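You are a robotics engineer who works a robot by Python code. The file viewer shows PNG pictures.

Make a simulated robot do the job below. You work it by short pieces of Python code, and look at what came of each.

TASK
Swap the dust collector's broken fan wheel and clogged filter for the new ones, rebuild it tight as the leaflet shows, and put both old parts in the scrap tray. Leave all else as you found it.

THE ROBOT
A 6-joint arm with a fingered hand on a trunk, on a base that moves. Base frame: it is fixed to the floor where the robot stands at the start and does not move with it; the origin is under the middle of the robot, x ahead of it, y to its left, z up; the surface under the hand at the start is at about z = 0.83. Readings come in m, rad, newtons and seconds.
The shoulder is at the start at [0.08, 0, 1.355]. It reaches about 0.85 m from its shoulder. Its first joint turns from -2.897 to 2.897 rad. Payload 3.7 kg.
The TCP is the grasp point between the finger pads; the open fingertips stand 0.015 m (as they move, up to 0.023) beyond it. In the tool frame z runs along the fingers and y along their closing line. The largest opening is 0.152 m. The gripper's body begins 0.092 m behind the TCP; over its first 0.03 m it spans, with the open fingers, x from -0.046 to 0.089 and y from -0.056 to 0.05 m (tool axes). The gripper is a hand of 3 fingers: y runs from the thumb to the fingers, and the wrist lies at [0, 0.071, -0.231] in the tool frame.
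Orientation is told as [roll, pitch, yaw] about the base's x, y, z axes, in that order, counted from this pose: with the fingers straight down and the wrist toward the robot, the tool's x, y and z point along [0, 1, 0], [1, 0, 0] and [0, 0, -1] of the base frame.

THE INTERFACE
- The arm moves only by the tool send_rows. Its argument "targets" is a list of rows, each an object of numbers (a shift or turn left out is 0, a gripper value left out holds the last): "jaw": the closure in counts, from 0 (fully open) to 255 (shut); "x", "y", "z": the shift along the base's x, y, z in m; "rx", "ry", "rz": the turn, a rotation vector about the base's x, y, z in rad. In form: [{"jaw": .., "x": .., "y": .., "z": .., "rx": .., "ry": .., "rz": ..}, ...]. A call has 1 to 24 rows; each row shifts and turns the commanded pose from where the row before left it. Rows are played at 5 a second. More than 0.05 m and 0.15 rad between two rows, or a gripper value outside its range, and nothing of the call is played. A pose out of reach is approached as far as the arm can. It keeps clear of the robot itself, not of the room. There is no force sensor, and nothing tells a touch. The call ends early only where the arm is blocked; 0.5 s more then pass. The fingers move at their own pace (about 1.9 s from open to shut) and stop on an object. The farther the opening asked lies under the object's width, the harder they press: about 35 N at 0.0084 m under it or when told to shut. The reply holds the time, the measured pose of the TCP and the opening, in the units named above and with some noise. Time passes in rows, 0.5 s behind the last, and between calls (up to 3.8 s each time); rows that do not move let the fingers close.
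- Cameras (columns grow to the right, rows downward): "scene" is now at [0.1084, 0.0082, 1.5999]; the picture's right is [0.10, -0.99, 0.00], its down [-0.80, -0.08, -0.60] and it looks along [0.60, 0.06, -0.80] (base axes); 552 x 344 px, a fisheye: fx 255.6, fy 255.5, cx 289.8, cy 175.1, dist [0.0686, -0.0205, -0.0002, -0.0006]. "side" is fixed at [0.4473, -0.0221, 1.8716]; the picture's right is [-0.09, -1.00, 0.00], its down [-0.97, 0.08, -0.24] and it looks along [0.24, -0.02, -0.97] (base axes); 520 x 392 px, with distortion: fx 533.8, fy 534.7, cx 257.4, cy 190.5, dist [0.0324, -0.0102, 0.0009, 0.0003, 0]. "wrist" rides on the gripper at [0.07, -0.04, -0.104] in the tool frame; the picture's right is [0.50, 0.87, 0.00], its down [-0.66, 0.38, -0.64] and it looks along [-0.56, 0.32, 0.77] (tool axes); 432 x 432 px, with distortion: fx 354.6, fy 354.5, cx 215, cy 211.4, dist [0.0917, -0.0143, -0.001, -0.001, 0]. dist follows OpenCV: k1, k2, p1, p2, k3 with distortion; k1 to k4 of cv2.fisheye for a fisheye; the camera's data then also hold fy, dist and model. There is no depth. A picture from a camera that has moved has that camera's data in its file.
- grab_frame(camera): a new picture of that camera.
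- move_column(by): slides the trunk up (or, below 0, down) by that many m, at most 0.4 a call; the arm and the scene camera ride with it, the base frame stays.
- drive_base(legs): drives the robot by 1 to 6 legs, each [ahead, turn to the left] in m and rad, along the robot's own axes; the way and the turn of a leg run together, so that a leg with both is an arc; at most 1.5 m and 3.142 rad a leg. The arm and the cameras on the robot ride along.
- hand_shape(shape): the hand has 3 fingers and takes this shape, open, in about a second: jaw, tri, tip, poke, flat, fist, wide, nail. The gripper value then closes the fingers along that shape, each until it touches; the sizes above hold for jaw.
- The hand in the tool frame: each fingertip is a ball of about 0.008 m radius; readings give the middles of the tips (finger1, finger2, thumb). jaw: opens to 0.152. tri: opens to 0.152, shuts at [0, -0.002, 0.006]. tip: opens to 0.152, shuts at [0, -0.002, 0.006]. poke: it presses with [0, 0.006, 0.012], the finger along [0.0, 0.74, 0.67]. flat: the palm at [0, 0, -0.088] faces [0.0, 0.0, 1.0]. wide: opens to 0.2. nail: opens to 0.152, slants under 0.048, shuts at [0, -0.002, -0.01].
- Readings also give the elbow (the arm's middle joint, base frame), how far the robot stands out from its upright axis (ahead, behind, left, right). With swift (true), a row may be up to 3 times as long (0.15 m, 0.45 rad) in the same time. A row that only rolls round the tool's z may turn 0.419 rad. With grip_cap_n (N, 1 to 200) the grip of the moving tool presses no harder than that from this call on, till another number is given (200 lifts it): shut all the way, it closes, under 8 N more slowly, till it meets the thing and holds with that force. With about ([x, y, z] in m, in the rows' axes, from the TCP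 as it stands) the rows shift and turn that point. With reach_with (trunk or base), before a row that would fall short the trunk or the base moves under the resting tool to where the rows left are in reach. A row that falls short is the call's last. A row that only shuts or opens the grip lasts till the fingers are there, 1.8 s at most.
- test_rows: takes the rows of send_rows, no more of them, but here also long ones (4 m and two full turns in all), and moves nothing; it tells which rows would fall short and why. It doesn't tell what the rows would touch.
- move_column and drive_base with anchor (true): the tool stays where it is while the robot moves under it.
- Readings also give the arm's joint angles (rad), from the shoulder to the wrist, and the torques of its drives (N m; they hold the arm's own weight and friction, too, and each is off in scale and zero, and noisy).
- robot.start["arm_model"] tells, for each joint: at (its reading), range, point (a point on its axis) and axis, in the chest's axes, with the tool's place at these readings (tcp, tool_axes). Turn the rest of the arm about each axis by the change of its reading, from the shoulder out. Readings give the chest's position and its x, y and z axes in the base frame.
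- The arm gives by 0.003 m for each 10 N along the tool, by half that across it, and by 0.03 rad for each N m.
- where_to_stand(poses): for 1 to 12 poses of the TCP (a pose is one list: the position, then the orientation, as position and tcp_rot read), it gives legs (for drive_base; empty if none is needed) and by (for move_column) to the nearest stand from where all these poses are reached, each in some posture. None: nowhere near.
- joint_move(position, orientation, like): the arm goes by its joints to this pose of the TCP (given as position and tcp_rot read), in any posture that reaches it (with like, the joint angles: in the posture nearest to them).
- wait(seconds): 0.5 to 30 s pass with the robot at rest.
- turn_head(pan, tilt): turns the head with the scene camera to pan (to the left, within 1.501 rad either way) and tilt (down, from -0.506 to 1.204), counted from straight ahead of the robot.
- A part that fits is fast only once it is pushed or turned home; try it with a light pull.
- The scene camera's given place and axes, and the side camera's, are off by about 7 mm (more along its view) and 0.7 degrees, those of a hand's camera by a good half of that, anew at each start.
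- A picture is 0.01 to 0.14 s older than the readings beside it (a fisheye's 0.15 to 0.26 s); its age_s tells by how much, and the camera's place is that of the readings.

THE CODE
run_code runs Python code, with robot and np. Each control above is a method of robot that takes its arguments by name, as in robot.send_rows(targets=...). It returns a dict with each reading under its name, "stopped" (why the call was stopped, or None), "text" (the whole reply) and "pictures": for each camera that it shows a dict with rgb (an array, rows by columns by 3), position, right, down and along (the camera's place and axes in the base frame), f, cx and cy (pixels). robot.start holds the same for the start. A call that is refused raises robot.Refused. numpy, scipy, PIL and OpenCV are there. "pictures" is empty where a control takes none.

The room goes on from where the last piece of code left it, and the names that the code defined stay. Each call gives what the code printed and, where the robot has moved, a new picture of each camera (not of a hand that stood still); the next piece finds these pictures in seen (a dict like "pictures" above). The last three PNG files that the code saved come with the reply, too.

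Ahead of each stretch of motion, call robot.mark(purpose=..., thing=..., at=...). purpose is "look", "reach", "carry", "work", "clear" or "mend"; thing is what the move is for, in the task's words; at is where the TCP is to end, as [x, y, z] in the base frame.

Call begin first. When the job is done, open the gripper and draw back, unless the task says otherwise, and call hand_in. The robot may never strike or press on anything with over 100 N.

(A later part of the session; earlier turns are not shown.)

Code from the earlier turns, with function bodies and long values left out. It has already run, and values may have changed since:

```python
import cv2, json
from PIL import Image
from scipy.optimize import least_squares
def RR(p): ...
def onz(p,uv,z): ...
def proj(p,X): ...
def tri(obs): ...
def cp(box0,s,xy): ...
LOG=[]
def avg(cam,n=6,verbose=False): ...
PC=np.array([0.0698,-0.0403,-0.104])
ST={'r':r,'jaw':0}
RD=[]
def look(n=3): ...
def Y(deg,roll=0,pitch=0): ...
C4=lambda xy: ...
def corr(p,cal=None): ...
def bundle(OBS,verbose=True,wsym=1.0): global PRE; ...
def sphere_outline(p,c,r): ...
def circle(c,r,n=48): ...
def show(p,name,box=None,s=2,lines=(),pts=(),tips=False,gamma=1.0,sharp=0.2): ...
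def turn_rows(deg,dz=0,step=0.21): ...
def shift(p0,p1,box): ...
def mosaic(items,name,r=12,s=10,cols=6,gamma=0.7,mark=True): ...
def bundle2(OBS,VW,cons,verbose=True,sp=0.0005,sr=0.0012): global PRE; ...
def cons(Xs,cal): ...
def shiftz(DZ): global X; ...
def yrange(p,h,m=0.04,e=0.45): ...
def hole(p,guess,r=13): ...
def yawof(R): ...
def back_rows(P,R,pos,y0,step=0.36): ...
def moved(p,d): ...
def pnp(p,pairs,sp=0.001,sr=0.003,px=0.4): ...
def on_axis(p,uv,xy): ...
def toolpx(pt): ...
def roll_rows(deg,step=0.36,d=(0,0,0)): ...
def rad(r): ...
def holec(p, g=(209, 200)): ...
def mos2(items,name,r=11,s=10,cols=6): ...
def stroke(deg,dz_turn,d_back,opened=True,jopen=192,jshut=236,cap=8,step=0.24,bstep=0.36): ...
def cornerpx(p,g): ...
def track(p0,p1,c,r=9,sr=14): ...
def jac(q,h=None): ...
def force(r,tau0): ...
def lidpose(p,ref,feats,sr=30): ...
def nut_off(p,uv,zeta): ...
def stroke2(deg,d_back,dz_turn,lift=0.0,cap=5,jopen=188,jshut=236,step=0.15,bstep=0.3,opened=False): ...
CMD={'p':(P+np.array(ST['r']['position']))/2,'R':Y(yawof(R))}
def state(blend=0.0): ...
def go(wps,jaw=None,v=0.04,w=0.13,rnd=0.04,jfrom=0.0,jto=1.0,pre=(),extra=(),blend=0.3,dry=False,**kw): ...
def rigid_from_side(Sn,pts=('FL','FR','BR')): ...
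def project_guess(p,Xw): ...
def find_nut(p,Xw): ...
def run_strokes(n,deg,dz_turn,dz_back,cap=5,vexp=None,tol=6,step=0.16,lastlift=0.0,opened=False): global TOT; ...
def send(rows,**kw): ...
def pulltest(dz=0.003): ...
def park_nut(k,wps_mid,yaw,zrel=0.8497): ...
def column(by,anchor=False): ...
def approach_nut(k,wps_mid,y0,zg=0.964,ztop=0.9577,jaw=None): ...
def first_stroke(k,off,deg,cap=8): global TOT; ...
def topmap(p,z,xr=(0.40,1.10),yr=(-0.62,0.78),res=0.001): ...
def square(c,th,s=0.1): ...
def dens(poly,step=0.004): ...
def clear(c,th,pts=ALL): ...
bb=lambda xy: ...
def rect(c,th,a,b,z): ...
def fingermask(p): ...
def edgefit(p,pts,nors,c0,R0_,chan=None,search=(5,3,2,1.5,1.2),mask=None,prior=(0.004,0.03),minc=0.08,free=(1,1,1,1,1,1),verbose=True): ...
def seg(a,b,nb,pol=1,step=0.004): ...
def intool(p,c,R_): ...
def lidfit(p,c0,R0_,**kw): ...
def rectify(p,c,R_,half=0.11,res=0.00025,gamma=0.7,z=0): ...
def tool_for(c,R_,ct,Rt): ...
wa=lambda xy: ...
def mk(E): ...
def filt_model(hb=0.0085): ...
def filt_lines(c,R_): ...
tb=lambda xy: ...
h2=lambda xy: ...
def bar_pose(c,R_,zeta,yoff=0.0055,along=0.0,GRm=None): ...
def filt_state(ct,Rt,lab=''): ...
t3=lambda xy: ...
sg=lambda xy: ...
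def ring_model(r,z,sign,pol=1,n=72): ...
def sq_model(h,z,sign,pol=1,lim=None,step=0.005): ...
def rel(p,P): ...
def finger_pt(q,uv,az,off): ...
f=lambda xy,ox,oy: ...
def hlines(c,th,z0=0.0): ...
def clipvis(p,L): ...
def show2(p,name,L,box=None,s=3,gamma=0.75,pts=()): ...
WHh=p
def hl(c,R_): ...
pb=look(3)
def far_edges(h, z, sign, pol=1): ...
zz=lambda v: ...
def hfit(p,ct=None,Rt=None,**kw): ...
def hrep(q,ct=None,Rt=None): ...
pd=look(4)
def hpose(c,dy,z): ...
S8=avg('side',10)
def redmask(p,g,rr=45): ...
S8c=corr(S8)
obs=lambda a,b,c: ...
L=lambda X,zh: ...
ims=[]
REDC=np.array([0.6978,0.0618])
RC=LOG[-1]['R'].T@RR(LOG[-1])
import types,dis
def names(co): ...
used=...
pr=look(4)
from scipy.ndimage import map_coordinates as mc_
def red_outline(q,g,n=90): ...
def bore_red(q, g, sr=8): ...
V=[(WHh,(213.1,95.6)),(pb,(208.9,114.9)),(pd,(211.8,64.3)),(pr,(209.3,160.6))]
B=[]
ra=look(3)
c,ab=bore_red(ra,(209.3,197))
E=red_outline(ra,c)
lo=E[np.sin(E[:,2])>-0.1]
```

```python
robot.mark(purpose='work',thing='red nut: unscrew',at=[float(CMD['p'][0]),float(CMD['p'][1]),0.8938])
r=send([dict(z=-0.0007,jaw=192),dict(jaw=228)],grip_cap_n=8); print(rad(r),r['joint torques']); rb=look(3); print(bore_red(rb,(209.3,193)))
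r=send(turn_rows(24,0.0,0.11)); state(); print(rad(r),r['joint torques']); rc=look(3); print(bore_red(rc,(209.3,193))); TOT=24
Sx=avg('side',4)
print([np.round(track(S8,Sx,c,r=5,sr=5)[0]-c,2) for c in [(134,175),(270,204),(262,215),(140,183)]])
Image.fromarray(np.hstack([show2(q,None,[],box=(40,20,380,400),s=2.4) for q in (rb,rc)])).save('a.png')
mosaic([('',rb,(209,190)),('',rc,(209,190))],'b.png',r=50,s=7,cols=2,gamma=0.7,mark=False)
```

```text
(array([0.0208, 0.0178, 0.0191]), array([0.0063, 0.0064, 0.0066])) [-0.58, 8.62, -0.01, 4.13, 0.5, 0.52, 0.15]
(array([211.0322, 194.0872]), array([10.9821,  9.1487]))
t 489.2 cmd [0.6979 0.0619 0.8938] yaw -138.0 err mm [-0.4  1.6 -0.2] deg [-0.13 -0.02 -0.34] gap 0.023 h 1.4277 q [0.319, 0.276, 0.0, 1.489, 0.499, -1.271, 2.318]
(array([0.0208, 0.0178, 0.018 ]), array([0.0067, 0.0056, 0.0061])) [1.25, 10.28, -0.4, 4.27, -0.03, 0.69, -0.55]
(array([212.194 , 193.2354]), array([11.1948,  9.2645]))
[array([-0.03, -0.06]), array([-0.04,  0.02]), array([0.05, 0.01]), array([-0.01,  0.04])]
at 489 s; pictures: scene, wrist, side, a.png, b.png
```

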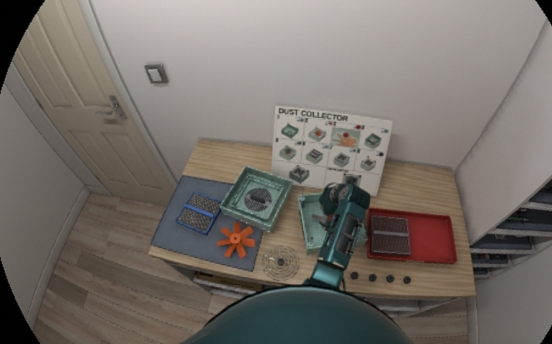

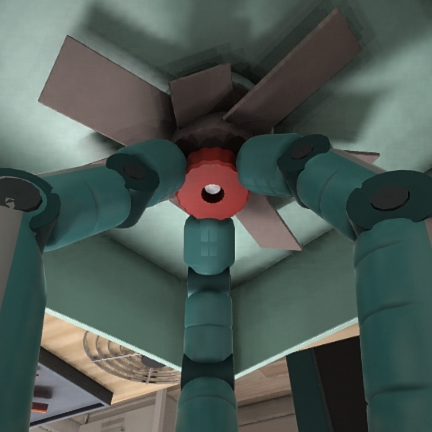

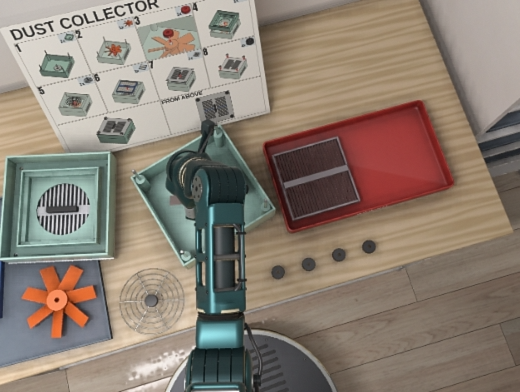

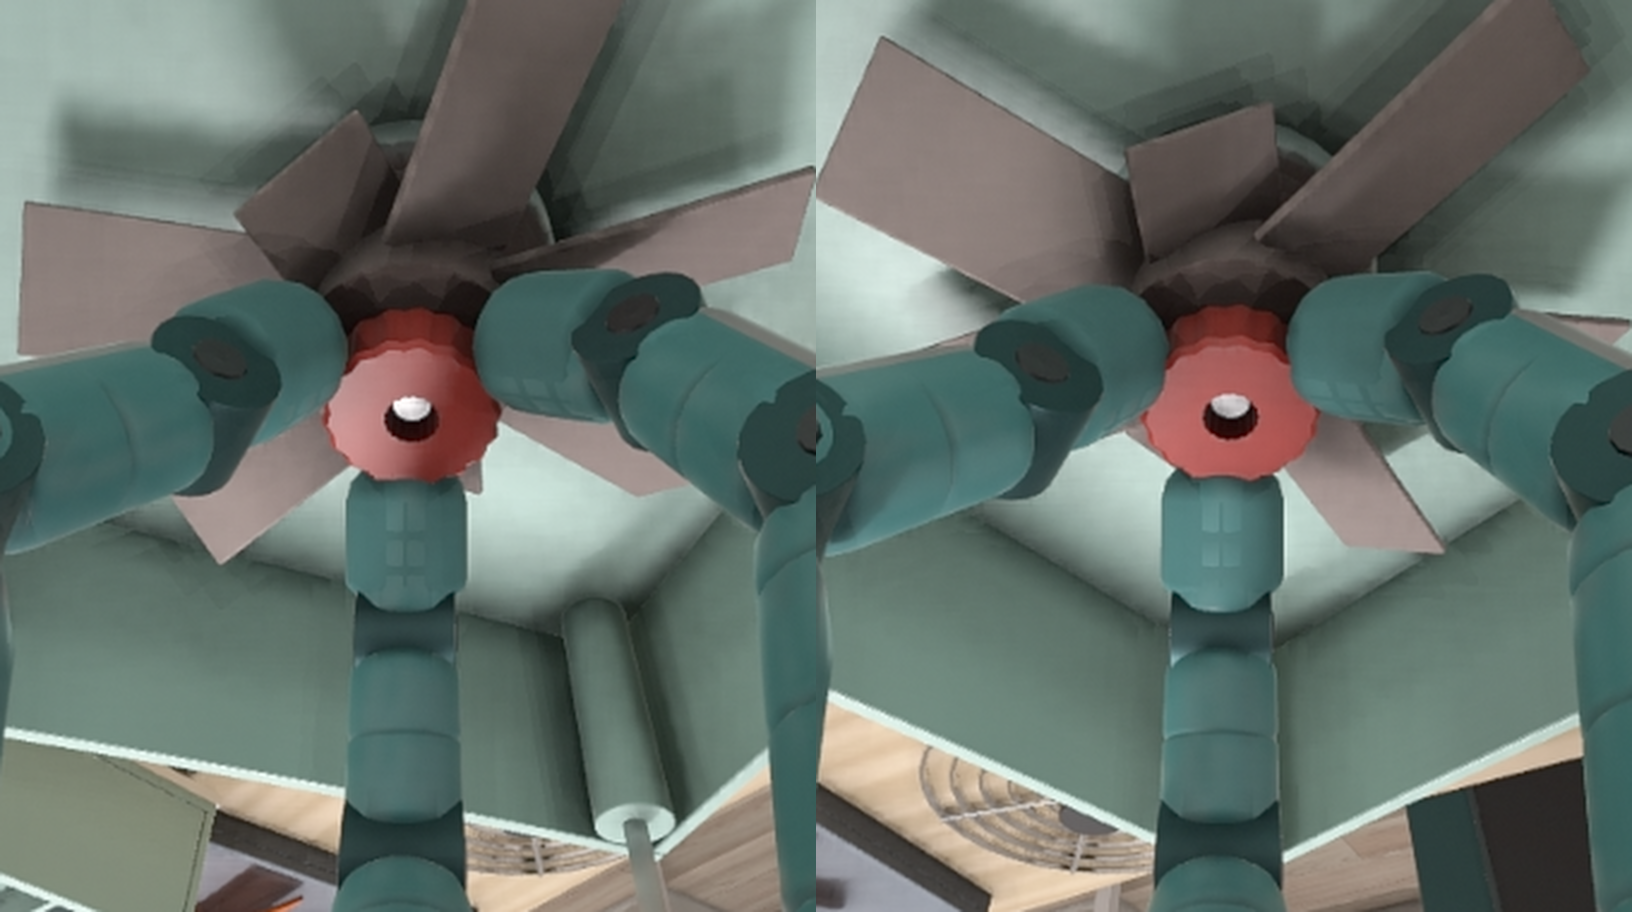

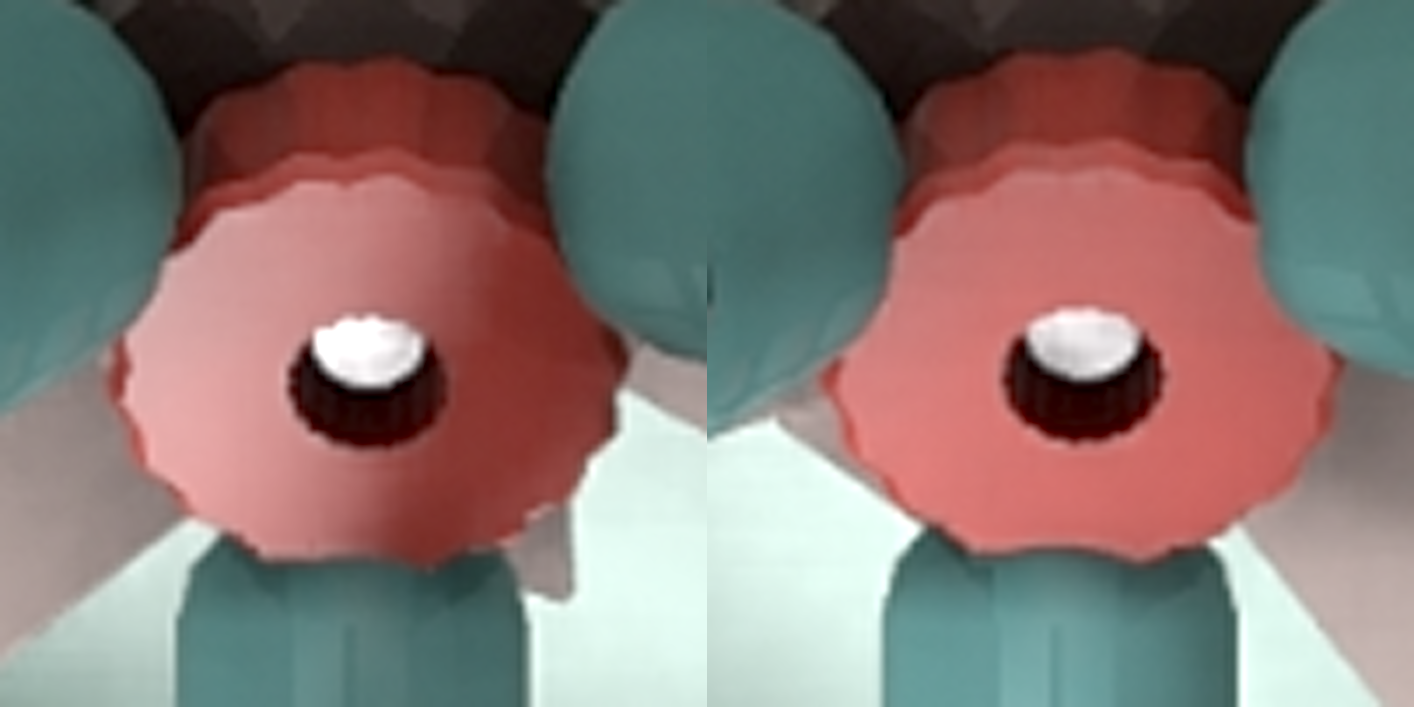

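```python
def lobe(q,g=(210,193),z=None,verbose=True,N=None):
    c,ab=bore_red(q,g); z=z or 0.8872; pc=corr(q); Xc=onz(pc,c,z); f=q['fl']
    red=np.log((f[...,0]+8)/(f[...,1]+8)).astype(np.float32)
    A=np.linspace(0,2*np.pi,720,endpoint=False); rr=np.linspace(0.0120,0.0165,46)
    P_=Xc+np.stack([np.outer(np.cos(A),rr),np.outer(np.sin(A),rr),np.full((720,46),-0.001)],-1); u=proj(pc,P_.reshape(-1,3))
    I=mc_(red,[u[:,1],u[:,0]],order=1).reshape(720,46); G=mc_(f[...,1].astype(np.float32),[u[:,1],u[:,0]],order=1).reshape(720,46)
    return A,I,G,Xc
import matplotlib
ims=[]
for q in (WHh,pr,ra,rb,rc):
    g_=(213,95) if q is WHh else ((209,161) if q is pr else (210,193))
    c,_=bore_red(q,g_); pc=corr(q); Xc=onz(pc,c,0.8872); A=np.linspace(0,2*np.pi,1440,endpoint=False); rr=np.linspace(0.010,0.017,110)
    P_=Xc+np.stack([np.outer(rr,np.cos(A)),np.outer(rr,np.sin(A)),np.zeros((110,1440))],-1); u=proj(pc,P_.reshape(-1,3)).astype(np.float32)
    im=cv2.remap(q['fl'].astype(np.float32),u[:,0].reshape(110,1440),u[:,1].reshape(110,1440),cv2.INTER_CUBIC); im=(255*(np.clip(im,0,255)/255)**0.7).astype(np.uint8)
    for k in range(0,1440,80): im[:8,k]=255
    ims+= [im,np.zeros((4,1440,3),np.uint8)]
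Image.fromarray(np.vstack(ims)).save('a.png')
print([(r_['t'],r_['joint torques'][6]) for _,_,r_ in RD][:140])
```

```text
Traceback (most recent call last):
  File "code117", line 8, in <module>
    import matplotlib
ModuleNotFoundError: No module named 'matplotlib'
at 489 s; pictures: none, as the robot has not moved
```

```python
def unroll(q,g_=(210,193),zt=0.8872,r0=0.010,r1=0.017,bore=bore_red):
    c,_=bore(q,g_); pc=corr(q); Xc=onz(pc,c,zt); A=np.linspace(0,2*np.pi,1440,endpoint=False); rr=np.linspace(r0,r1,110)
    P_=Xc+np.stack([np.outer(rr,np.cos(A)),np.outer(rr,np.sin(A)),np.zeros((110,1440))],-1); u=proj(pc,P_.reshape(-1,3)).astype(np.float32)
    im=cv2.remap(q['fl'].astype(np.float32),u[:,0].reshape(110,1440),u[:,1].reshape(110,1440),cv2.INTER_CUBIC); im=(255*(np.clip(im,0,255)/255)**0.7).astype(np.uint8)
    for k in range(0,1440,80): im[::4,k]=255
    return np.vstack([im,np.zeros((4,1440,3),np.uint8)])
Image.fromarray(np.vstack([unroll(WHh,(213,95)),unroll(pr,(209,161)),unroll(ra),unroll(rb),unroll(rc)])).save('a.png')
print([(r_['t'],r_['joint torques'][6]) for _,_,r_ in RD][:110])
```

```text
[(3.8, 0.06), (7.5, 0.02), (9.9, -0.11), (11.4, -0.05), (12.9, -0.05), (15.1, -0.25), (15.6, -0.16), (16.1, -0.2), (16.6, -0.17), (18.0, -0.03), (19.6, 0.08), (20.7, -0.13), (23.2, -0.18), (24.7, 0.0), (26.6, 0.09), (27.5, -0.06), (30.0, -0.43), (31.5, 0.09), (36.0, -0.28), (41.6, -0.48), (47.1, -0.5), (48.4, 0.06), (53.0, -0.21), (59.1, -0.53), (65.1, -0.53), (66.3, 0.01), (68.0, -0.09), (69.6, 0.06), (72.9, 0.2), (79.5, 0.07), (80.4, -0.03), (84.9, -0.06), (85.8, -0.07), (87.0, -0.13), (89.4, -0.11), (90.3, -0.03), (92.0, -0.06), (95.1, -0.07), (165.0, 0.02), (171.2, -0.01), (172.1, -0.04), (175.7, -0.05), (177.0, -0.06), (177.8, -0.05), (180.8, -0.03), (181.5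, -0.06), (186.0, 0.01), (261.8, -0.02), (268.1, -0.04), (268.8, -0.02), (273.3, -0.05), (274.6, -0.07), (277.6, -0.03), (279.6, -0.09), (280.3, -0.05), (285.3, -0.04), (362.1, -0.08), (362.9, 0.05), (367.4, 0.03), (368.7, -0.03), (372.0, 0.0), (372.8, -0.06), (374.5, -0.26), (375.6, -0.42), (376.9, 0.03), (381.3, -0.03), (382.6, -0.05), (383.2, -0.13), (384.3, -0.04), (388.0, -0.07), (389.1, -0.05), (389.8, 0.0), (390.4, -0.11), (391.3, -0.15), (392.6, -0.08), (393.9, -0.17), (395.8, -0.03), (399.3, -0.14), (399.9, -0.25), (400.8, 0.05), (402.7, -0.06), (404.0, -0.1), (405.3, 0.0), (408.0, -0.08), (412.7, -0.11), (417.0, 0.02), (418.1, -0.06), (420.1, -0.02), (423.0, -0.03), (424.2, 0.0), (427.9, -0.07), (430.3, 0.01), (433.4, -0.05), (434.2, -0.11), (435.9, -0.13), (439.6, -0.01), (453.9, -0.05), (465.5, -0.06), (475.2, -0.08), (476.9, -0.03), (480.4, 0.0), (481.8, -0.03), (485.2, -0.12), (486.1, -0.05), (489.2, -0.55)]
at 489 s; pictures: a.png
```

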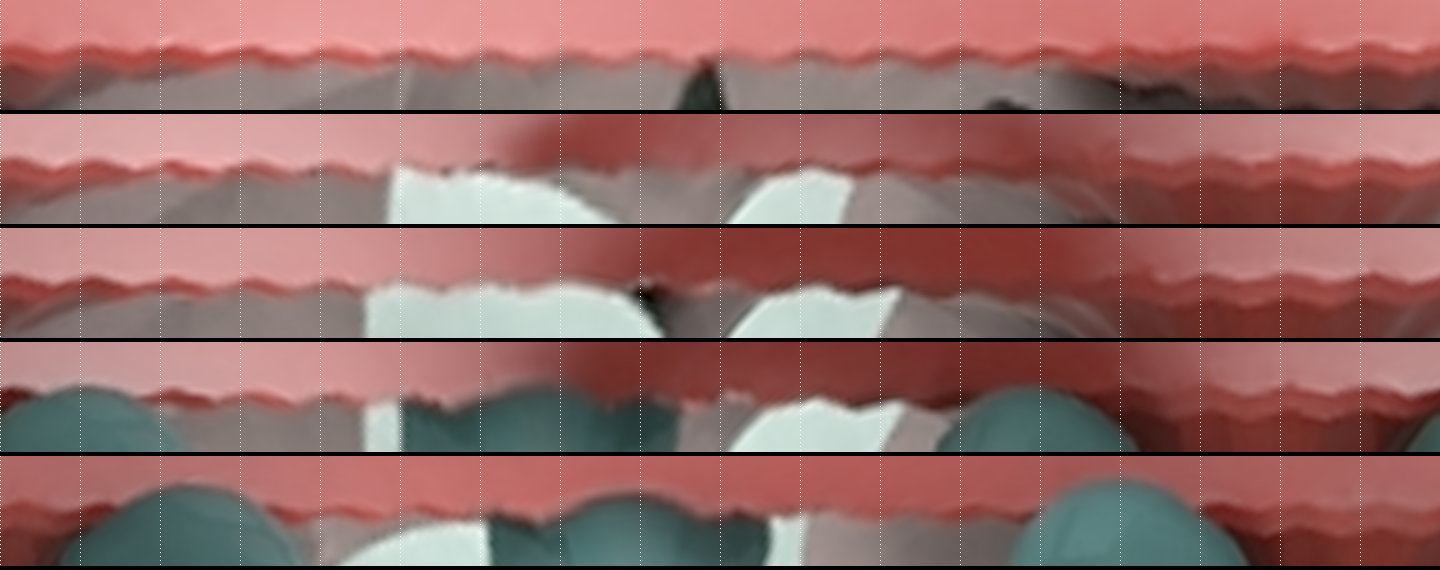

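```python
t=turn_rows(70,0.0,0.14); t[0]['y']=-0.0006; t[1]['y']=-0.0006
r=send(t,grip_cap_n=6); TOT+=70; state(); print(rad(r),r['joint torques']); rd=look(3); print(bore_red(rd,(209.3,193)))
Sx=avg('side',4)
BPTS=[(134,175),(270,204),(262,215),(140,183)]
print([np.round(track(S8,Sx,c,r=5,sr=5)[0]-c,2) for c in BPTS])
Image.fromarray(np.vstack([unroll(rb),unroll(rc),unroll(rd)])).save('a.png')
mosaic([('',rc,(209,190)),('',rd,(209,190))],'b.png',r=50,s=7,cols=2,gamma=0.7,mark=False)
```

```text
t 491.6 cmd [0.6979 0.0607 0.8938] yaw -68.0 err mm [-1.3 -0.1  0.4] deg [ 0.26  0.23 -0.23] gap 0.023 h 1.4261 q [0.353, 0.555, 0.0, 1.031, 0.648, -1.888, 1.204]
(array([0.0208, 0.0183, 0.0191]), array([0.0067, 0.0059, 0.0055])) [-0.67, 13.29, -0.46, 4.35, 0.69, 0.48, -0.26]
(array([211.7401, 194.1535]), array([10.9455,  9.0396]))
[array([-0.02, -0.06]), array([-0.01,  0.  ]), array([0.11, 0.01]), array([-0.01,  0.04])]
at 492 s; pictures: scene, wrist, side, a.png, b.png
```

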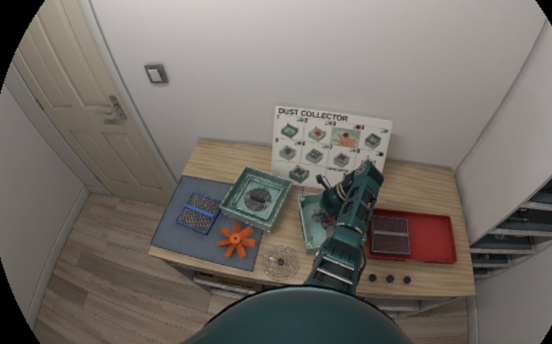

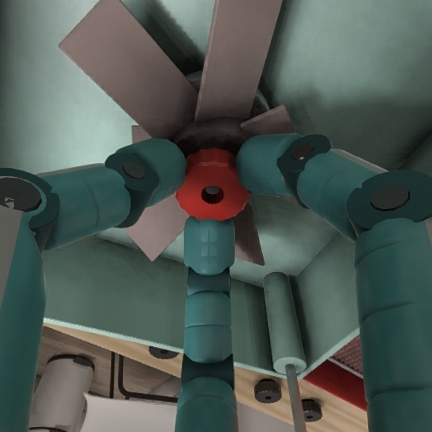

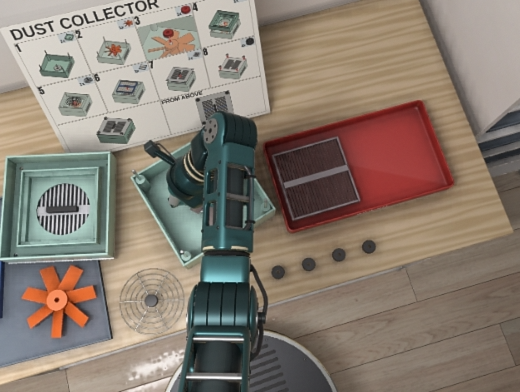

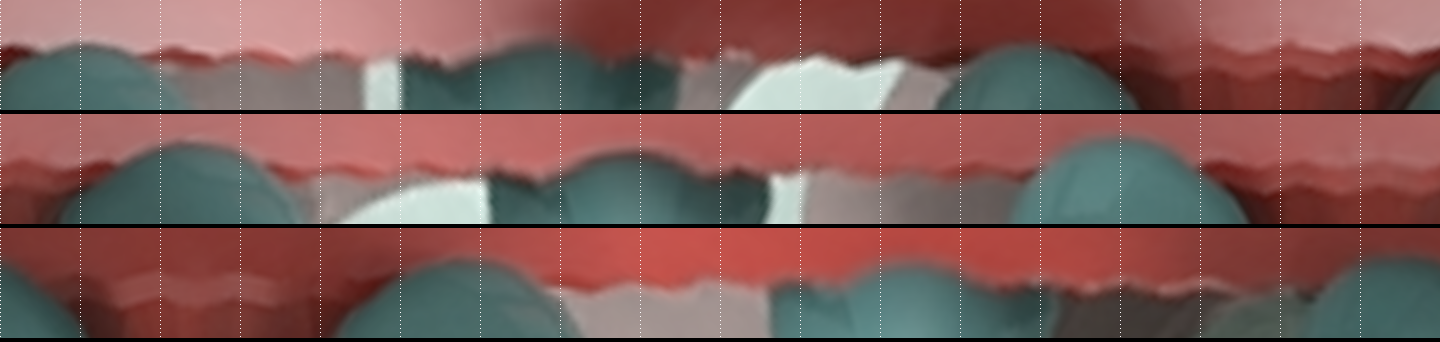

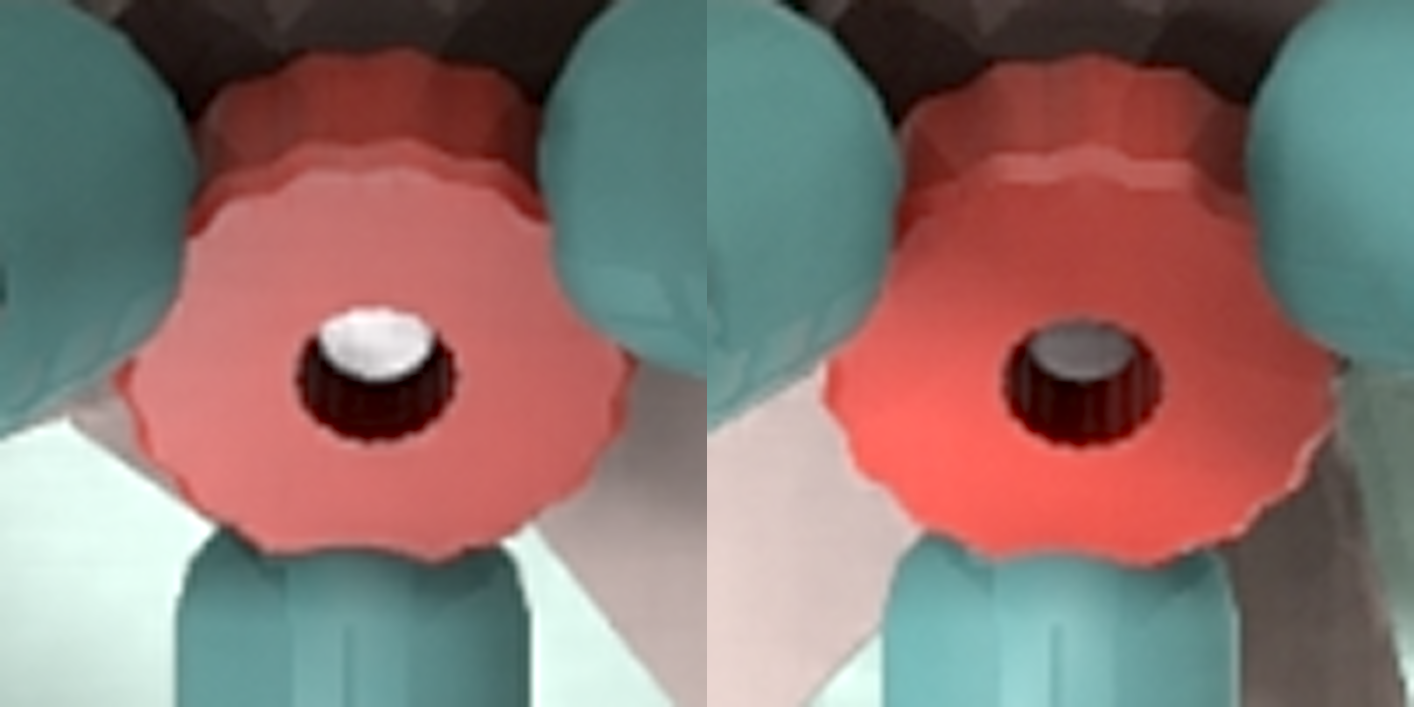

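```python
def shaft_depth(q,c):
    f=q['fl']; ys=np.arange(-9,13,0.05); G=f[...,1].astype(np.float32); Rr=f[...,0].astype(np.float32)
    v=np.mean([mc_(G,[c[1]+ys,c[0]+dx+0*ys],order=1) for dx in (-1.5,-0.5,0.5,1.5)],0); w=np.mean([mc_(Rr,[c[1]+ys,c[0]+dx+0*ys],order=1) for dx in (-1.5,-0.5,0.5,1.5)],0)
    i0=np.argmin(np.where((ys>0)&(ys<8),v,1e9)); lo=v[i0]; hi=v[:i0].max(); k=np.where(v[:i0]>(lo+hi)/2)[0][-1]
    k2=i0+np.where(w[i0:]>(w[i0]+w[-10:].mean())/2)[0][0]
    return round(ys[k2]-ys[k],2)
def base_shift(n=3):
    Sx=avg('side',n); return np.array([track(S8,Sx,c,r=5,sr=6)[0]-c for c in [(134,175),(140,183)]]).mean(0).round(2),np.round(track(S8,Sx,(270,204),r=5,sr=6)[0]-(270,204),2)
def red_strokes(n,deg,dz_turn,dz_back=0.0,cap=5,step=0.16,lastlift=0.0,opened=False,shut=228):
    global TOT
    V=[]
    for i in range(n):
        rows=([] if (opened and i==0) else [dict(jaw=186)])+roll_rows(-deg,0.3,d=(0,0,dz_back))+[dict(z=0.0),dict(jaw=shut)]
        t=turn_rows(deg,dz_turn,step)
        for x in t[-3:]: x['z']+=lastlift/3
        r=send(rows+t,grip_cap_n=cap); TOT+=deg
        q=look(3); c,s=bore_red(q,(210.5,194)); V.append(q); e=((q['P']+np.array(r['position']))/2-CMD['p'])*1000; bs=base_shift()
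        try: sd=shaft_depth(q,c)
        except Exception: sd=None
        print('TOT',TOT,'t',r['t'],'z %.4f'%CMD['p'][2],'nut',c.round(1),'depth',sd,'rad',rad(r)[0],'err',e.round(1),'tau',r['joint torques'],'base',bs)
        if r['stopped'] or abs(c[0]-210)>6 or abs(c[1]-195)>7 or np.ptp(rad(r)[0])>0.005 or np.hypot(*e[:2])>3.2 or np.abs(bs[0]).max()>1.5:
            print('CHECK'); break
    return V
print([shaft_depth(q,bore_red(q,(210,193))[0]) for q in (ra,rb,rc,rd)])
VR=[rd]+red_strokes(2,96,0.00026)
mosaic([(str(i),q,bore_red(q,(210,194))[0]) for i,q in enumerate(VR)],'b.png',r=42,s=6,cols=3,gamma=0.6,mark=False)
```

```text
[np.float64(9.55), np.float64(9.05), np.float64(9.25), np.float64(9.8)]
TOT 190 t 497.8 z 0.8941 nut [209.6 196.7] depth 10.9 rad [0.0201 0.0196 0.0201] err [-0.4  0.7  0.2] tau [-1.02, 11.43, -0.34, 3.48, 0.41, -0.06, -0.06] base (array([-0.03, -0.01]), array([-0.02,  0.01]))
TOT 286 t 504.1 z 0.8944 nut [209.8 196.6] depth 10.95 rad [0.0201 0.0197 0.0201] err [-0.6  0.7  0.2] tau [-0.3, 12.58, -0.04, 4.57, 0.57, 0.03, 0.06] base (array([-0.02, -0.01]), array([-0.01, -0.01]))
at 504 s; pictures: scene, wrist, side, b.png
```

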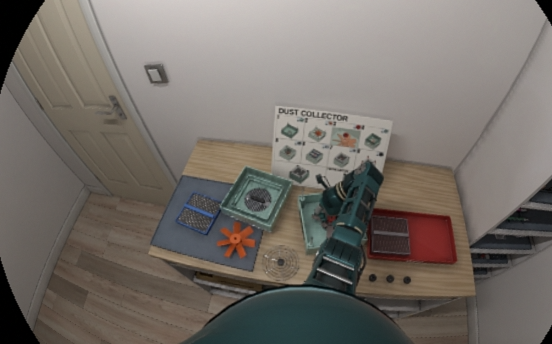

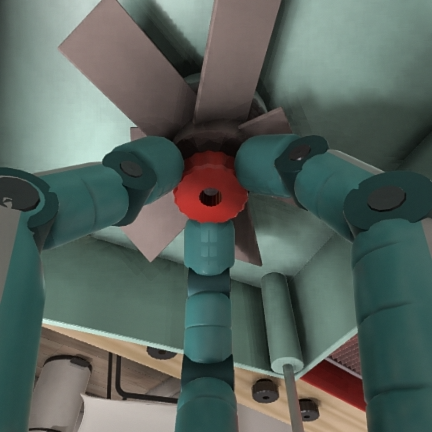

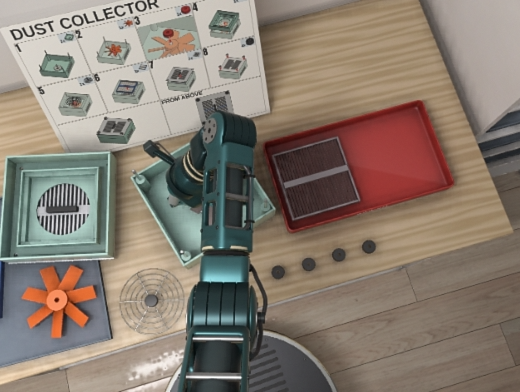

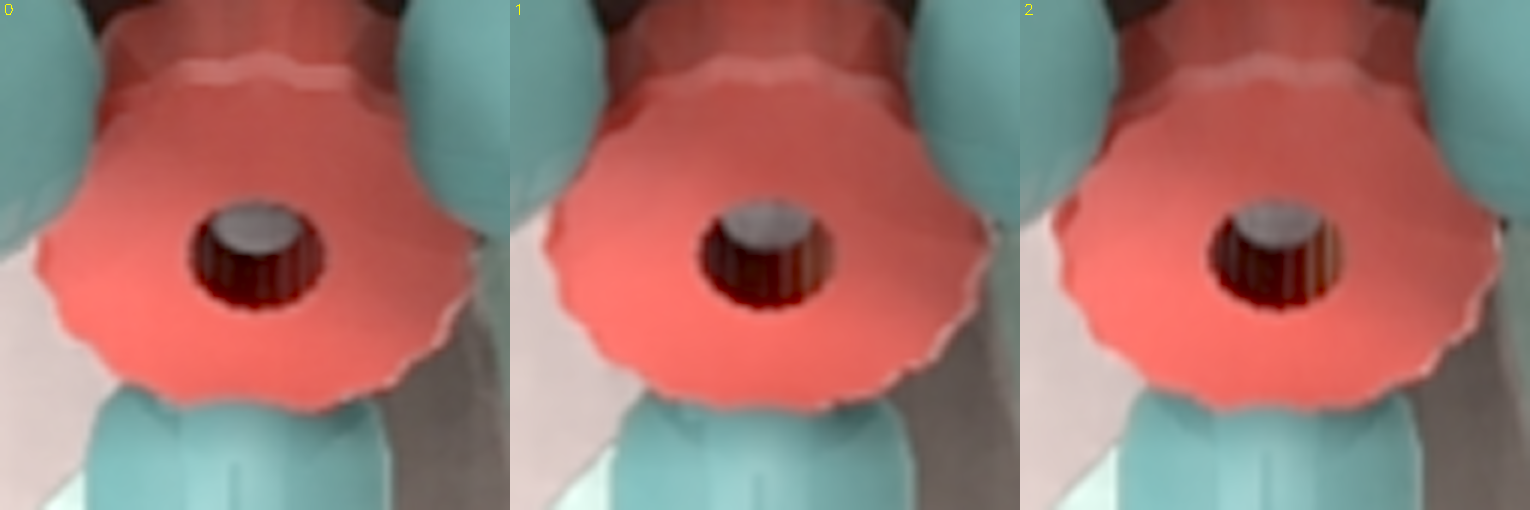

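```python
VR+=red_strokes(4,96,0.00026)
if TOT==670: VR+=red_strokes(1,96,0.00026,lastlift=0.0012)
mosaic([(str(i),q,bore_red(q,(210,194))[0]) for i,q in enumerate(VR)],'b.png',r=30,s=6,cols=4,gamma=0.6,mark=False)
```

```text
TOT 382 t 510.6 z 0.8947 nut [209.3 197. ] depth 11.5 rad [0.0201 0.0197 0.0201] err [0.4 0.6 0.3] tau [0.09, 11.92, -0.17, 3.08, 0.31, -0.2, -0.1] base (array([-0.02, -0.01]), array([-0.01, -0.01]))
TOT 478 t 517.2 z 0.8950 nut [208.7 196.4] depth 11.75 rad [0.0201 0.0197 0.0201] err [-0.7 -0.2  0.4] tau [0.64, 11.15, 0.14, 3.86, 0.53, -0.1, -0.06] base (array([-0.02, -0.  ]), array([-0.02, -0.  ]))
TOT 574 t 523.7 z 0.8953 nut [208.5 197.2] depth 12.1 rad [0.0201 0.0197 0.0194] err [ 1.   0.3 -0.2] tau [-0.18, 10.01, -0.03, 2.67, 0.07, -0.77, 0.24] base (array([-0.02, -0.02]), array([-0.02,  0.01]))
TOT 670 t 530.1 z 0.8956 nut [208.  197.2] depth 12.85 rad [0.0207 0.0197 0.0198] err [0.3 0.4 0.2] tau [-0.17, 12.04, -0.12, 3.64, 0.29, -0.18, -0.05] base (array([-0.02, -0.02]), array([-0.03,  0.  ]))
TOT 766 t 536.4 z 0.8971 nut [207.9 196.3] depth 13.25 rad [0.0196 0.0197 0.0192] err [-0.3  0.5 -0.2] tau [-0.19, 12.07, -0.27, 4.12, 0.45, -0.39, 0.18] base (array([-0.01, -0.03]), array([-0.02, -0.  ]))
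at 536 s; pictures: scene, wrist, side, b.png
```

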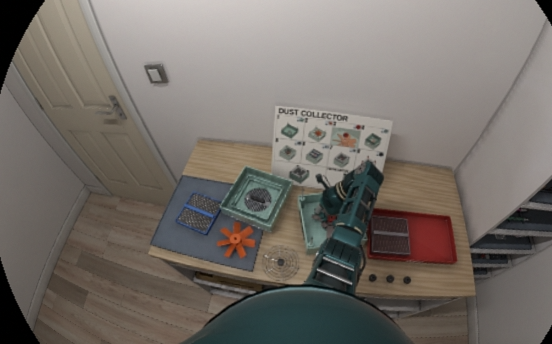

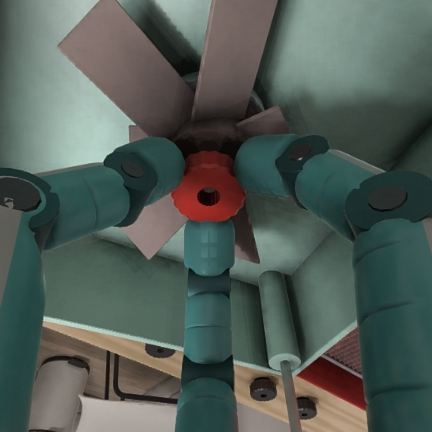

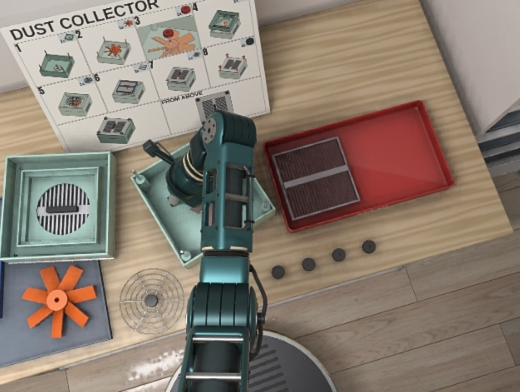

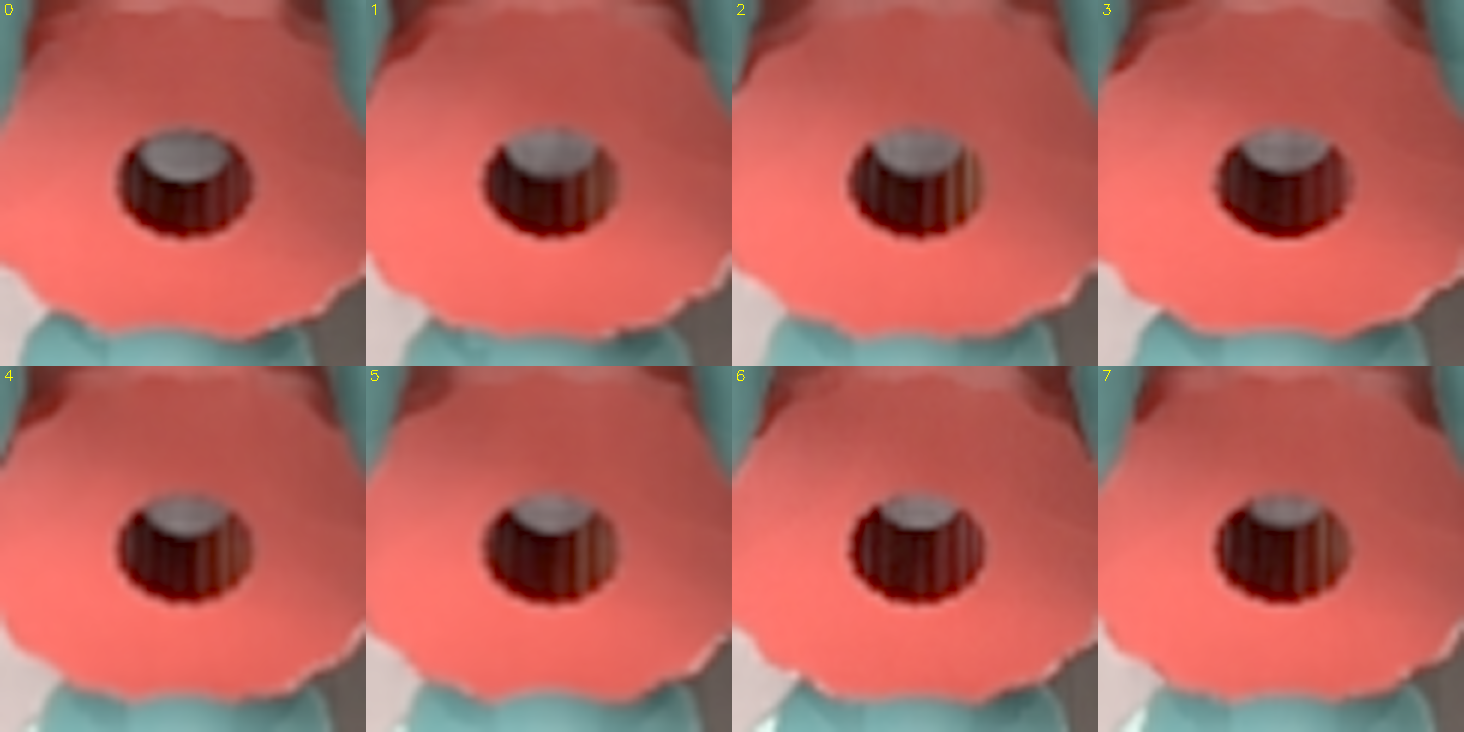

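```python
def red_strokes(n,deg,dz_turn,d_back=(0,0,0),cap=5,step=0.16,lastlift=0.0,opened=False,shut=228):
    global TOT
    V=[]
    for i in range(n):
        rows=([] if (opened and i==0) else [dict(jaw=186)])+roll_rows(-deg,0.3,d=d_back if i==0 else (0,0,0))+[dict(z=0.0),dict(jaw=shut)]
        t=turn_rows(deg,dz_turn,step)
        if i==n-1:
            for x in t[-3:]: x['z']+=lastlift/3
        r=send(rows+t,grip_cap_n=cap); TOT+=deg
        q=look(3); c,s=bore_red(q,(209.5,196)); V.append(q); e=((q['P']+np.array(r['position']))/2-CMD['p'])*1000; bs=base_shift()
        try: sd=shaft_depth(q,c)
        except Exception: sd=None
        print('TOT',TOT,'t',r['t'],'z %.4f'%CMD['p'][2],'nut',c.round(1),'depth',sd,'rad',rad(r)[0],'err',e.round(1),'tau',r['joint torques'],'base',bs)
        if r['stopped'] or abs(c[0]-210)>6 or abs(c[1]-196)>7 or np.ptp(rad(r)[0])>0.005 or np.hypot(*e[:2])>3.2 or np.abs(bs[0]).max()>1.5:
            print('CHECK'); break
    return V
VR+=red_strokes(4,96,0.00026,d_back=(-0.0004,0.0003,-0.0012),lastlift=0.0014)
mosaic([(str(i),q,bore_red(q,(210,194))[0]) for i,q in enumerate(VR)][-5:],'b.png',r=40,s=5,cols=5,gamma=0.6,mark=False)
```

```text
TOT 862 t 542.9 z 0.8962 nut [208.3 196.1] depth 13.65 rad [0.0208 0.0196 0.02  ] err [0.4 0.4 0.7] tau [-1.63, 12.02, -0.27, 3.78, 1.12, -0.4, -0.1] base (array([-0.01, -0.02]), array([-0.03,  0.  ]))
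TOT 958 t 549.1 z 0.8965 nut [208.  196.3] depth 14.15 rad [0.0201 0.0196 0.02  ] err [ 0.4 -0.2  0.6] tau [-1.73, 10.53, -0.11, 2.97, 0.87, -0.59, 0.04] base (array([-0.01, -0.02]), array([-0.03, -0.  ]))
TOT 1054 t 555.4 z 0.8968 nut [209.  195.6] depth 17.7 rad [0.0198 0.0196 0.019 ] err [-1.1 -0.1  1.2] tau [-1.46, 10.97, -0.24, 3.52, 1.01, -0.25, -0.12] base (array([-0.02, -0.01]), array([-0.02,  0.  ]))
TOT 1150 t 561.8 z 0.8985 nut [208.8 194. ] depth 15.35 rad [0.0195 0.0203 0.0199] err [-0.1 -0.3 -0.2] tau [-0.26, 13.04, -0.27, 3.91, 0.78, -0.16, -0.13] base (array([-0.01, -0.01]), array([-0.03,  0.01]))
at 562 s; pictures: scene, wrist, side
```

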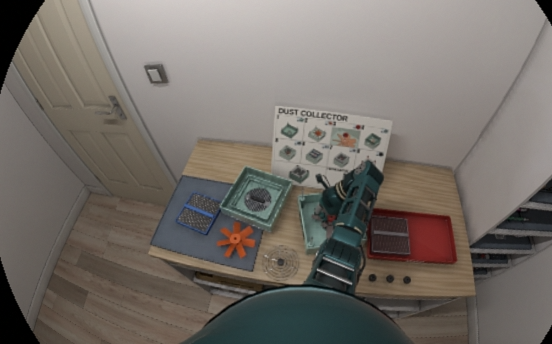

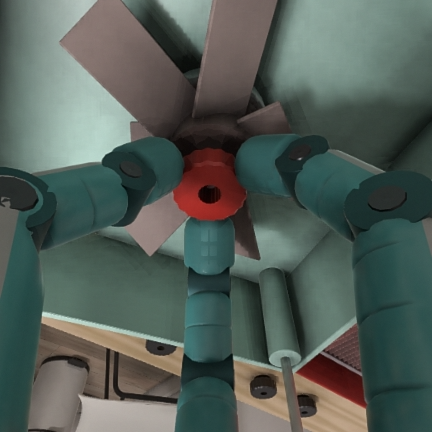

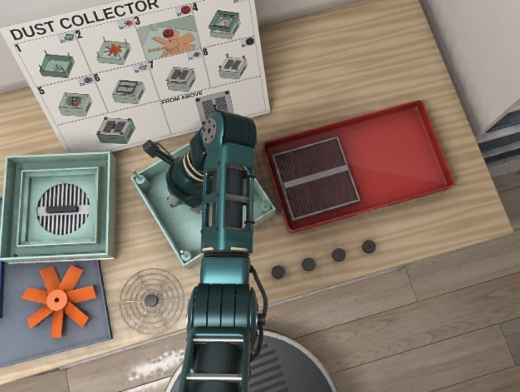

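```python
mosaic([(str(i),q,(209,175)) for i,q in enumerate(VR)][-4:],'c.png',r=55,s=4,cols=4,gamma=0.55,mark=False)
for a,b in zip(VR[-5:-1],VR[-4:]): print([np.round(track(a,b,c,r=8,sr=8)[0]-c,2) for c in [(60,45),(283,106),(152,257),(285,358)]])
```

```text
[array([ 0.09, -0.09]), array([ 0.35, -1.21]), array([ 0.63, -0.11]), array([1.08, 0.4 ])]
[array([-0.02, -0.67]), array([-0.16, -0.06]), array([-0.38, -0.74]), array([-0.93, -1.01])]
[array([ 1.18, -1.84]), array([ 1.72, -1.22]), array([ 1.18, -1.73]), array([ 0.67, -1.87])]
[array([ 0.7 , -1.26]), array([-1.03, -1.02]), array([-0.38, -1.03]), array([-0.61, -1.22])]
at 562 s; pictures: c.png
```

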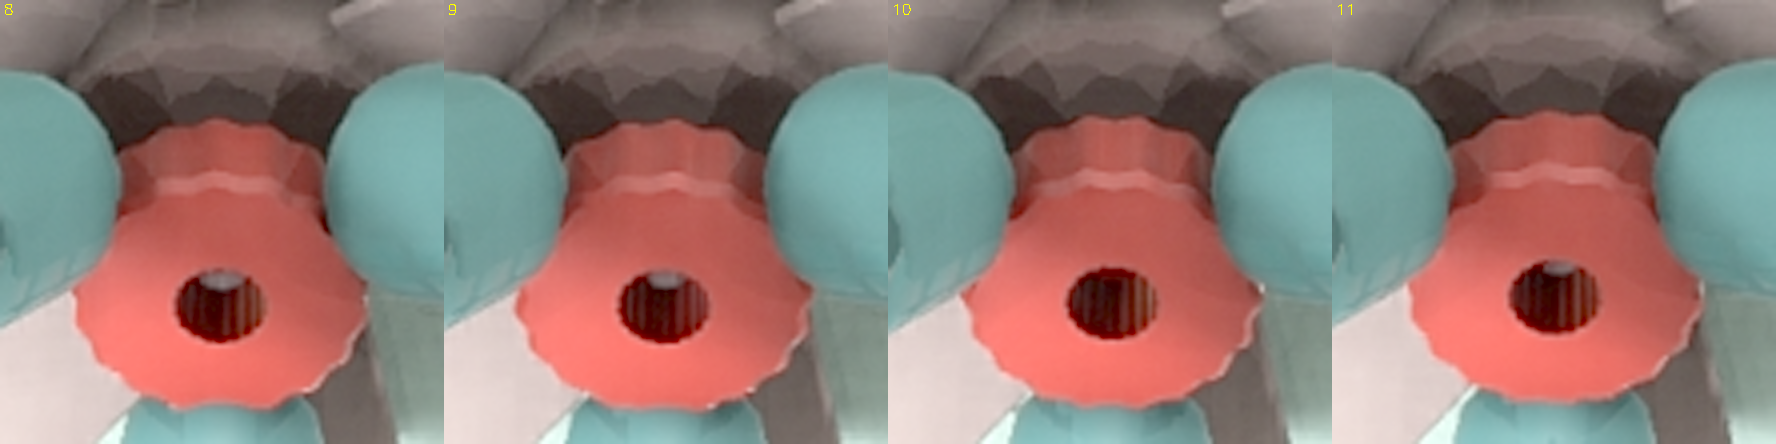

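```python
tauA=np.array(ST['r']['joint torques']); q0_=VR[-1]
r=send([dict(z=0.0015),dict(z=0.0015)]); state(); q=look(3); print(bore_red(q,(209,194)),force(r,tauA)[0],rad(r),base_shift())
print([np.round(track(q0_,q,c,r=8,sr=10)[0]-c,2) for c in [(60,45),(283,106),(152,257),(285,358)]])
mosaic([('',q0_,(209,175)),('',q,(209,175))],'a.png',r=60,s=5,cols=2,gamma=0.55,mark=False)
```

```text
t 562.4 cmd [0.6975 0.061  0.9015] yaw -68.0 err mm [-0.3 -0.5 -2.6] deg [-0.14 -0.24  0.24] gap 0.0232 h 1.4268 q [0.349, 0.546, 0.0, 1.072, 0.644, -1.908, 1.211]
(array([208.7762, 193.3105]), array([10.539 ,  8.9452])) [-0.8304  1.836   4.5758] (array([0.0195, 0.0203, 0.0199]), array([0.0062, 0.0068, 0.0056])) (array([-0.01, -0.01]), array([-0.03,  0.  ]))
[array([ 0.33, -0.53]), array([ 0.18, -0.34]), array([ 0.08, -0.76]), array([-0.24, -0.9 ])]
at 562 s; pictures: scene, wrist, side, a.png
```

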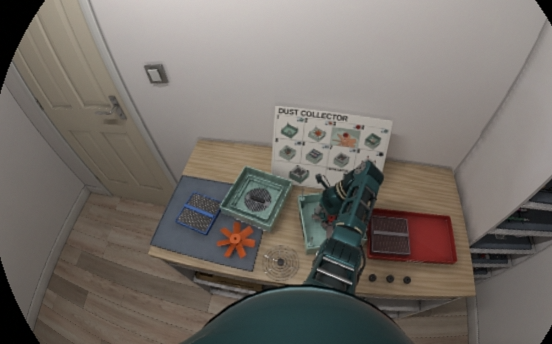

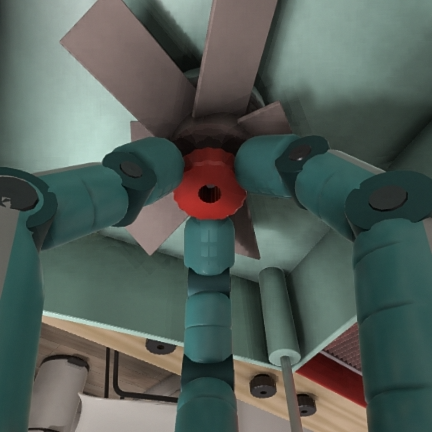

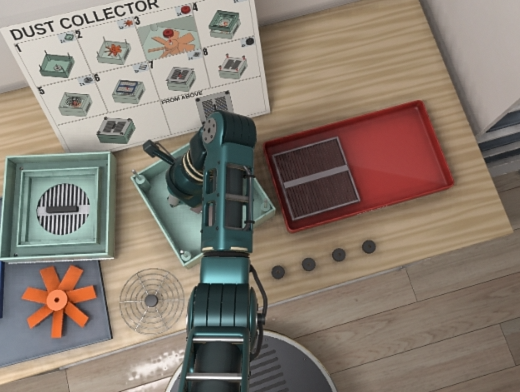

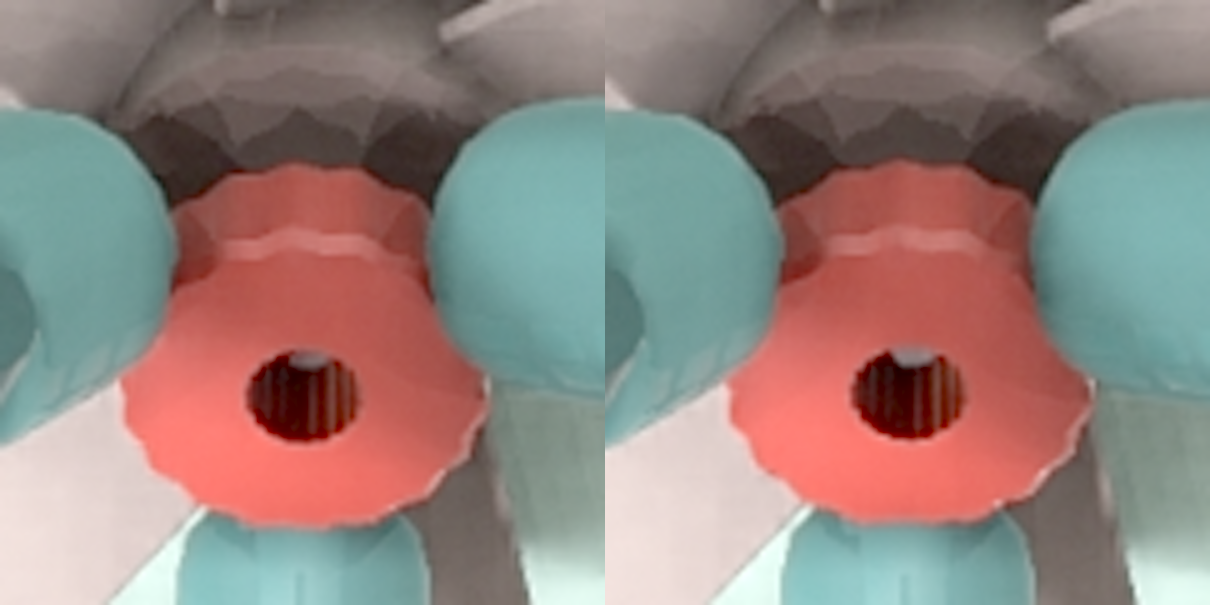

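```python
def lift_stroke(deg,down,up=0.0018,shut=228,cap=5,bore=bore_red,g=(209.5,196)):
    global TOT
    rows=[dict(z=-down*0.7),dict(jaw=186)]+roll_rows(-deg,0.3,d=(0,0,-down*0.3))+[dict(z=0.0),dict(jaw=shut)]
    t=turn_rows(deg,0.00026,0.16)
    for x in t[:3]: x['z']+=up/3
    r=send(rows+t,grip_cap_n=cap); TOT+=deg
    q=look(3); c,s=bore(q,g); e=((q['P']+np.array(r['position']))/2-CMD['p'])*1000
    print('TOT',TOT,'t',r['t'],'z %.4f'%CMD['p'][2],'nut',c.round(1),'rad',rad(r)[0],'err',e.round(1),'tau',r['joint torques'],'base',base_shift())
    return q
q=lift_stroke(96,0.0046); VR.append(q)
print([np.round(track(VR[-3],q,c,r=8,sr=10)[0]-c,2) for c in [(60,45),(283,106),(152,257),(285,358)]])
mosaic([(str(i),q_,(209,175)) for i,q_ in enumerate(VR)][-3:],'a.png',r=55,s=5,cols=3,gamma=0.55,mark=False)
```

```text
TOT 1246 t 569.1 z 0.8990 nut [208.4 195. ] rad [0.0195 0.0203 0.0199] err [ 0.  -0.6 -0.5] tau [-0.74, 12.65, -0.28, 4.84, 0.84, -0.13, -0.07] base (array([-0.01, -0.02]), array([-0.02, -0.  ]))
[array([ 0.95, -1.1 ]), array([-1.03, -0.26]), array([-0.68, -0.91]), array([-1.26, -0.76])]
at 569 s; pictures: scene, wrist, side, a.png
```

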